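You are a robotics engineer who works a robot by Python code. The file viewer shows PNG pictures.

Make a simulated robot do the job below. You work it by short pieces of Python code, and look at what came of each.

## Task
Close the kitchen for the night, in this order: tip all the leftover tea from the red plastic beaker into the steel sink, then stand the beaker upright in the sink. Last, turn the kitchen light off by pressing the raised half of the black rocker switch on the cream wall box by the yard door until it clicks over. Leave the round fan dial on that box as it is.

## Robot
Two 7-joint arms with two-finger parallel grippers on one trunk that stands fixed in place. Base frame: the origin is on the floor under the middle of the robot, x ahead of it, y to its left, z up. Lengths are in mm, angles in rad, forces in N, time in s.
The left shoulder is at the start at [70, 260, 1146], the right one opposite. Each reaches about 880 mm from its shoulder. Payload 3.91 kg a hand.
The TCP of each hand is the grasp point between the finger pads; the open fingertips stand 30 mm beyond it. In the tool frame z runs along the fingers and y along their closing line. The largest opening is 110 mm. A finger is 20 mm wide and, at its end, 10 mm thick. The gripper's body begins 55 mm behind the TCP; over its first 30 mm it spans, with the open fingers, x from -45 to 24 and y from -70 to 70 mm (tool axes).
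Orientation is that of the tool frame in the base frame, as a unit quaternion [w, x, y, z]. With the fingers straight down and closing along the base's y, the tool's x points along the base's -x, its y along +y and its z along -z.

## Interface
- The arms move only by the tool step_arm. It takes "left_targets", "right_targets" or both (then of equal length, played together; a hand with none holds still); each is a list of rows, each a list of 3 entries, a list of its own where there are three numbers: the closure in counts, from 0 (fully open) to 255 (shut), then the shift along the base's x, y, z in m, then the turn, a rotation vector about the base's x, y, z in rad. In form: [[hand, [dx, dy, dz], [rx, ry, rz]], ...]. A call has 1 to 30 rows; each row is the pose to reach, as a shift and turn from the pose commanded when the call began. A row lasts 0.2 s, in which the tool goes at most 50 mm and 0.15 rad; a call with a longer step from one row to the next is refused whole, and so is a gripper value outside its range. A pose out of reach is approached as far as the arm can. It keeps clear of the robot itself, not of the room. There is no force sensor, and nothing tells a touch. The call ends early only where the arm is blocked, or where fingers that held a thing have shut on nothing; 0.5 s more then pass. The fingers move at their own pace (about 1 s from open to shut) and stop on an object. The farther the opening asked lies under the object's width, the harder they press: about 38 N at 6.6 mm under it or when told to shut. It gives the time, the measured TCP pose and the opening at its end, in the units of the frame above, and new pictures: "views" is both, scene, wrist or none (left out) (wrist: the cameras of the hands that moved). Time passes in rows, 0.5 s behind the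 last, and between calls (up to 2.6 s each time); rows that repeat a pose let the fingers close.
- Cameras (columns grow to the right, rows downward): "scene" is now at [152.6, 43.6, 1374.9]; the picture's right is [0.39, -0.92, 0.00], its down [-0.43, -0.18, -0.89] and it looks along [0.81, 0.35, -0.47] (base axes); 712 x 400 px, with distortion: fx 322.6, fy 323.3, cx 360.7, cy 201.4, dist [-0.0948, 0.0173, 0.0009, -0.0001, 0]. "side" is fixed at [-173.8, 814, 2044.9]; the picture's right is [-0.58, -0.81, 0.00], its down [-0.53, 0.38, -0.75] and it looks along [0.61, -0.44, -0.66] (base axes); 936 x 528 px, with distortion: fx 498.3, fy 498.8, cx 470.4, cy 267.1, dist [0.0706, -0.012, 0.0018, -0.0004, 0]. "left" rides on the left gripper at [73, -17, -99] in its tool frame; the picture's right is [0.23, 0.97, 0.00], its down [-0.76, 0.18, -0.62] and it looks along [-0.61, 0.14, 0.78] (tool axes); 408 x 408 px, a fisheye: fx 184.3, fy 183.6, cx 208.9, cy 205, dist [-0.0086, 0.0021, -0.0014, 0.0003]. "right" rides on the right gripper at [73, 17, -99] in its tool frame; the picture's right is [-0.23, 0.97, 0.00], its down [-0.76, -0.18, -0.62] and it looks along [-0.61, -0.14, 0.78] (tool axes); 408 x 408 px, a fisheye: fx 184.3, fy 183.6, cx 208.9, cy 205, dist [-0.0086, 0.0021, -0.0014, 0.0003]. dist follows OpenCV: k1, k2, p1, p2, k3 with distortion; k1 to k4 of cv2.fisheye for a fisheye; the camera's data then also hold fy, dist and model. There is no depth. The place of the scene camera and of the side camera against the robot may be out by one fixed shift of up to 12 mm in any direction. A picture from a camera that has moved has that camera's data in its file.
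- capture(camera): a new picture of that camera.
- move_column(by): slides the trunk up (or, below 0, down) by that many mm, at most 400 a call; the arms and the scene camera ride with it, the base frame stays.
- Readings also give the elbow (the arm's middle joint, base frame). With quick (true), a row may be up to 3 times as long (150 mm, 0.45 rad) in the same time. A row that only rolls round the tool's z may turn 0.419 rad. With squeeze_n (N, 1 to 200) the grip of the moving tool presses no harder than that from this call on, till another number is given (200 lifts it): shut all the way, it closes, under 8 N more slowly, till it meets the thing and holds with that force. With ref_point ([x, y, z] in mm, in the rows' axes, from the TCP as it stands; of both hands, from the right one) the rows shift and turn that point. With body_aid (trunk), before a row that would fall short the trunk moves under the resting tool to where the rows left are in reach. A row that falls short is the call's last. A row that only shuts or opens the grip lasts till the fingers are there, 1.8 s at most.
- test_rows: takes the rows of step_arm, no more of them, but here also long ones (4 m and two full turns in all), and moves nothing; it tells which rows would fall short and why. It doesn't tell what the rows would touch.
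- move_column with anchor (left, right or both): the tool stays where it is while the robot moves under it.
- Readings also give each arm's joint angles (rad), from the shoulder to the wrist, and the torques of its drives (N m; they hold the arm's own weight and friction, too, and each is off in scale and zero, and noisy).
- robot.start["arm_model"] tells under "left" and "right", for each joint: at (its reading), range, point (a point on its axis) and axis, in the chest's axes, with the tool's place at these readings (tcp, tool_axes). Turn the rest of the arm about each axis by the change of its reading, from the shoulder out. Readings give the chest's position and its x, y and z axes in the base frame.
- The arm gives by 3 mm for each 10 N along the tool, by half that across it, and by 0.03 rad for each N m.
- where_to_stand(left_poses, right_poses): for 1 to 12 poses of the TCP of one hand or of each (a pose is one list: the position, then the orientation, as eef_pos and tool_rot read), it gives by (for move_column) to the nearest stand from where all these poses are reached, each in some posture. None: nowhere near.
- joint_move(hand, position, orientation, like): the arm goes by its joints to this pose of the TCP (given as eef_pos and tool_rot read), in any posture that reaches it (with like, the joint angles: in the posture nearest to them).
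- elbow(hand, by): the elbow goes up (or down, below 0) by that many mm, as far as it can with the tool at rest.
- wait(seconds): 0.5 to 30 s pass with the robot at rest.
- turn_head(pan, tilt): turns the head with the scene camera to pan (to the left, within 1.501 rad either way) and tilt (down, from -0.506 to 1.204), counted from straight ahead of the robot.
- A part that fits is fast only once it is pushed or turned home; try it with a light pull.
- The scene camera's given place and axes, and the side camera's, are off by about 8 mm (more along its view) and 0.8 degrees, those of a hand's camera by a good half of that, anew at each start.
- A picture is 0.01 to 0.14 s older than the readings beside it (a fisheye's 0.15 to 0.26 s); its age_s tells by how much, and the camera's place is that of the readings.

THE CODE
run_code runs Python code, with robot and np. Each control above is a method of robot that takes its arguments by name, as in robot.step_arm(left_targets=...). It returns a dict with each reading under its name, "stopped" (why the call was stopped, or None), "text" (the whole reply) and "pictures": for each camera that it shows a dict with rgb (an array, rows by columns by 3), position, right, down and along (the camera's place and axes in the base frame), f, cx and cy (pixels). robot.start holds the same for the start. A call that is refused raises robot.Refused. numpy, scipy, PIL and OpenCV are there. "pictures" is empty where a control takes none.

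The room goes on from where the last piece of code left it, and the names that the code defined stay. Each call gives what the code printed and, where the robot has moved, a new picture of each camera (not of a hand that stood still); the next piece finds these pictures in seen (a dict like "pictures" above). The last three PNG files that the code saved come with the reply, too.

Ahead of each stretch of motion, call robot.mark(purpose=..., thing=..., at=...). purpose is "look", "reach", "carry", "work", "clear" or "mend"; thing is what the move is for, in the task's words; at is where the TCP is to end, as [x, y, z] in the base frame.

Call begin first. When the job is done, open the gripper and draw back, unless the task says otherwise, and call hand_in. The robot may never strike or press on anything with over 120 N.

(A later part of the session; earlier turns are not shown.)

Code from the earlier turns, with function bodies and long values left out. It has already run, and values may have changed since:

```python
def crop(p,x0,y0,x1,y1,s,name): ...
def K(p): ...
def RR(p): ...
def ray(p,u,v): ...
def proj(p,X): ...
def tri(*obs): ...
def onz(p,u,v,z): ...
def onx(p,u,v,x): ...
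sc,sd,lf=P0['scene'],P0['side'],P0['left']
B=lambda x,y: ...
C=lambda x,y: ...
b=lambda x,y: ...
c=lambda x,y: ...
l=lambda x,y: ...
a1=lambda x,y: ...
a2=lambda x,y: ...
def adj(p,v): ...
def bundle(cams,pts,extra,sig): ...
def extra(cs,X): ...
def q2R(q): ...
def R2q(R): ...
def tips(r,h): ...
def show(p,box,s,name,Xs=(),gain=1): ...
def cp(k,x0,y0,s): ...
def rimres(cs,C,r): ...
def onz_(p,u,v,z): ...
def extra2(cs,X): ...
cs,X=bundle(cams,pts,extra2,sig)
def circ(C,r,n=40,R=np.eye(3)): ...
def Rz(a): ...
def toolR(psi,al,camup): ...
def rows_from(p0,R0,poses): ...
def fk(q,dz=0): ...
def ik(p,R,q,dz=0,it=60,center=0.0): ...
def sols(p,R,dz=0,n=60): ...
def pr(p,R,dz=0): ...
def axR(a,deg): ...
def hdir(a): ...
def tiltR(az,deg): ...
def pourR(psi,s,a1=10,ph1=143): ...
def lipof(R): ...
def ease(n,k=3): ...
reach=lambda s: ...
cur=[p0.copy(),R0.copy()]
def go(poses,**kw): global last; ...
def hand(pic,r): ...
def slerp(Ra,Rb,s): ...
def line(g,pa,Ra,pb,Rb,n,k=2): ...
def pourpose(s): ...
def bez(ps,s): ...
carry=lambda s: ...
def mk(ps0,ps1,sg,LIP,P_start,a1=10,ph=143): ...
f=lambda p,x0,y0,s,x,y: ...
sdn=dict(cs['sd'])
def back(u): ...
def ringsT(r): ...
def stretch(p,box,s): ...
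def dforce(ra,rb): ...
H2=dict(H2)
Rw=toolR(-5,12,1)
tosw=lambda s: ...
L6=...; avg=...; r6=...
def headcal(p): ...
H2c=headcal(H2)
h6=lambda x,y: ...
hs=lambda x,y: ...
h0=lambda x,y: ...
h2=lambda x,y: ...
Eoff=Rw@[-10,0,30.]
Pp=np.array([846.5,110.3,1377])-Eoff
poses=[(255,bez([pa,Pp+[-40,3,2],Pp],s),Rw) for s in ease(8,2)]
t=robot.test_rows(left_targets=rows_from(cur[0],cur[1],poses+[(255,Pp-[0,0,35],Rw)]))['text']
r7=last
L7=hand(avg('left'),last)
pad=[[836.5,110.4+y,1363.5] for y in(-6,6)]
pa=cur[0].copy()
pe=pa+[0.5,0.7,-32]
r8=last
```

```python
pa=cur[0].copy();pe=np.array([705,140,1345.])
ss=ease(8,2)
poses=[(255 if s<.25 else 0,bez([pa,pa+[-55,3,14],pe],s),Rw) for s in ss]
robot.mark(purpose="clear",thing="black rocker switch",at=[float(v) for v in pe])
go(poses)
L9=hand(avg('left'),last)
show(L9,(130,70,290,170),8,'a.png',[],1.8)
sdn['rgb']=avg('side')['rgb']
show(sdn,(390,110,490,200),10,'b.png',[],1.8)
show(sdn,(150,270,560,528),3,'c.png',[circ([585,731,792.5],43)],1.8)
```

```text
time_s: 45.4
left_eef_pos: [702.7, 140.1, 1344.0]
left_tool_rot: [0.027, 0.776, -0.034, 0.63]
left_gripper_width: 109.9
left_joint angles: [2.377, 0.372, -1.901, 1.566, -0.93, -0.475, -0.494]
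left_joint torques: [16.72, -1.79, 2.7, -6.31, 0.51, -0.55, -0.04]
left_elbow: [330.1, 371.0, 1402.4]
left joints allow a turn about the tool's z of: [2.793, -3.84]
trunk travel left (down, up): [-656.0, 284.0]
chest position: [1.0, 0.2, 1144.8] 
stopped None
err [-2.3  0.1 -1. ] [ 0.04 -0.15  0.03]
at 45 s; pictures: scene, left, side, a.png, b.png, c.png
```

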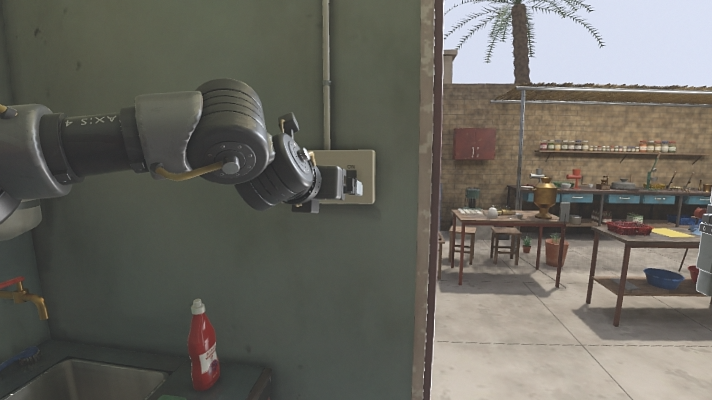

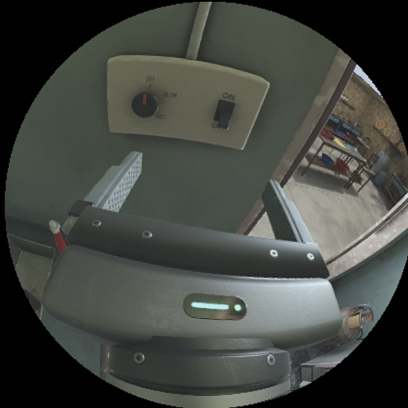

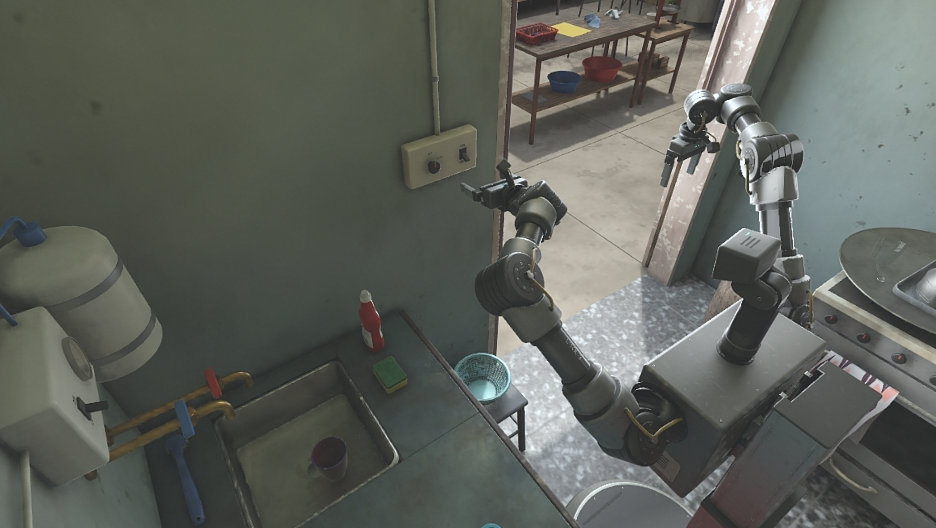

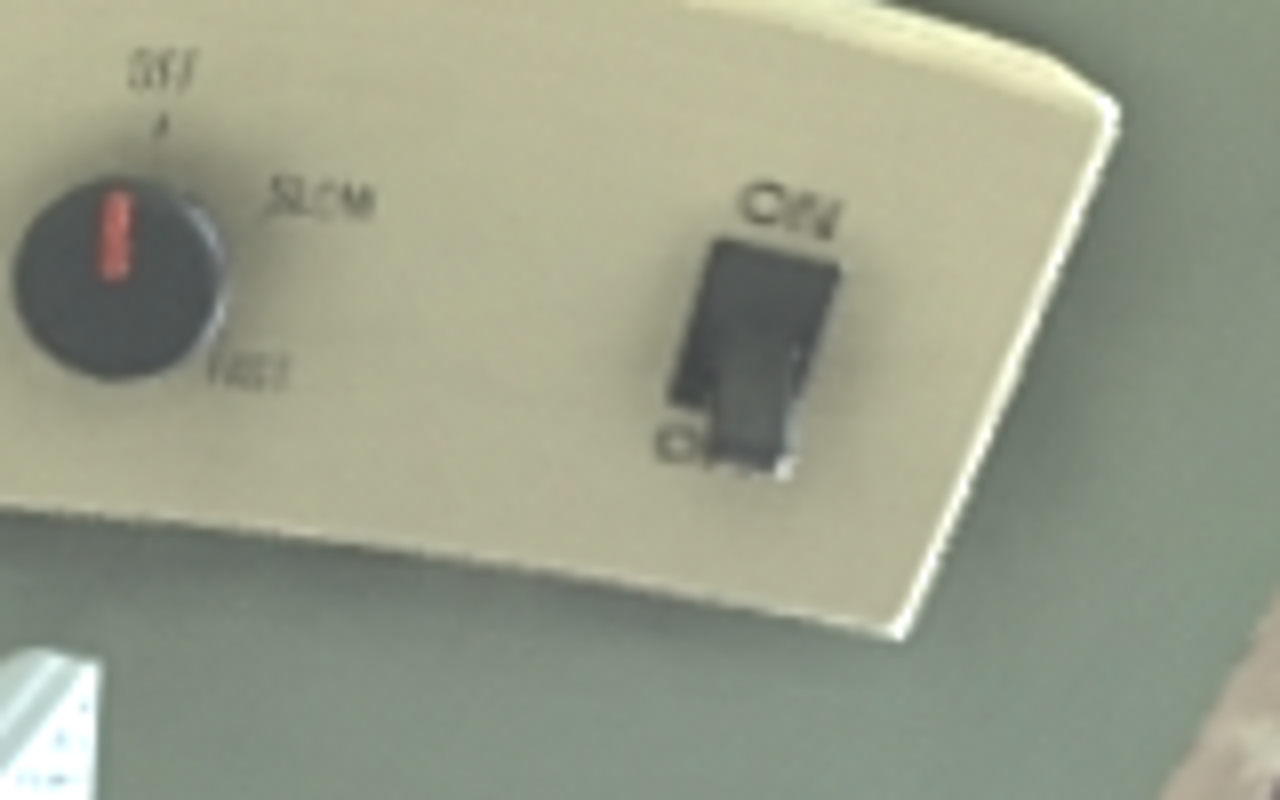

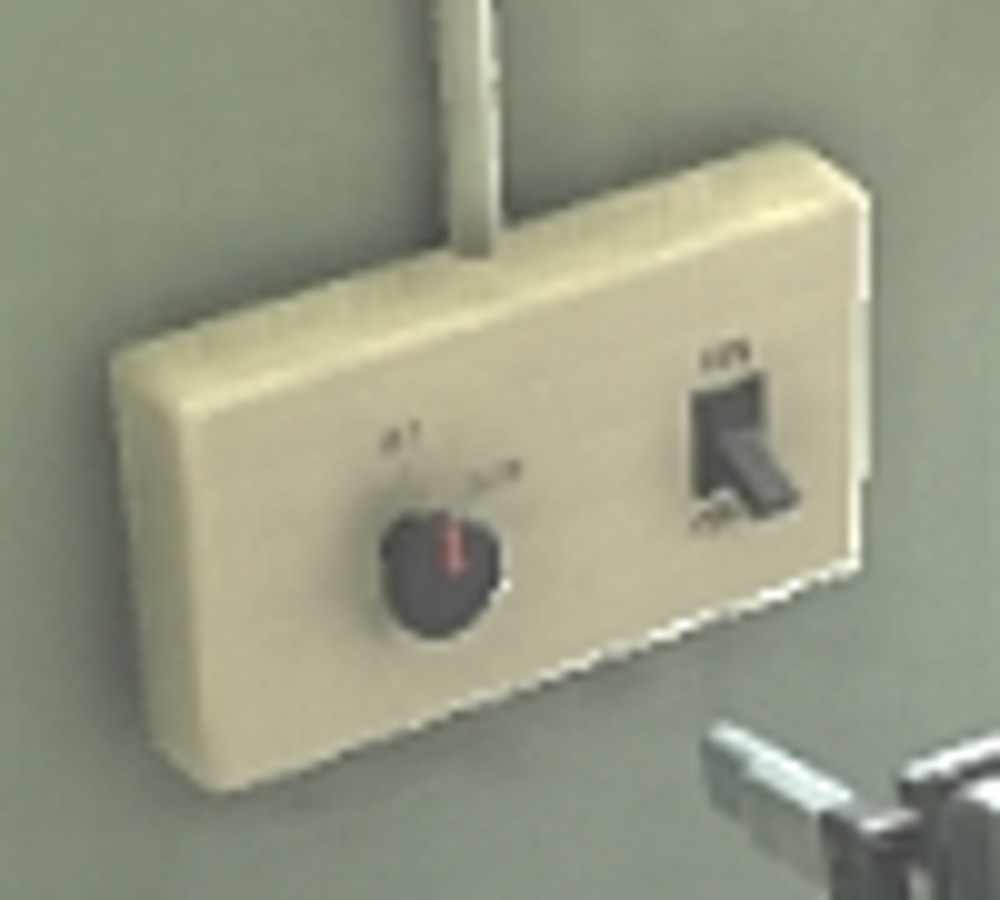

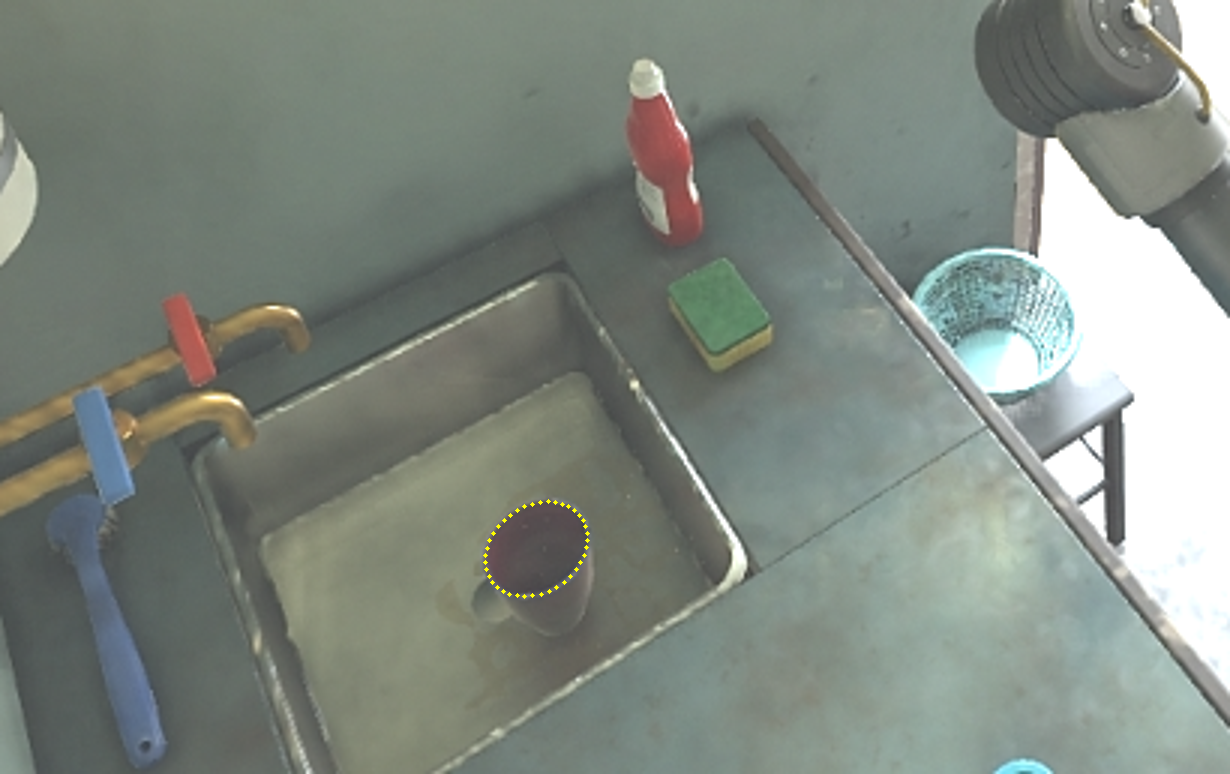

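Request:
hand_in()

```text
Handed in.
```

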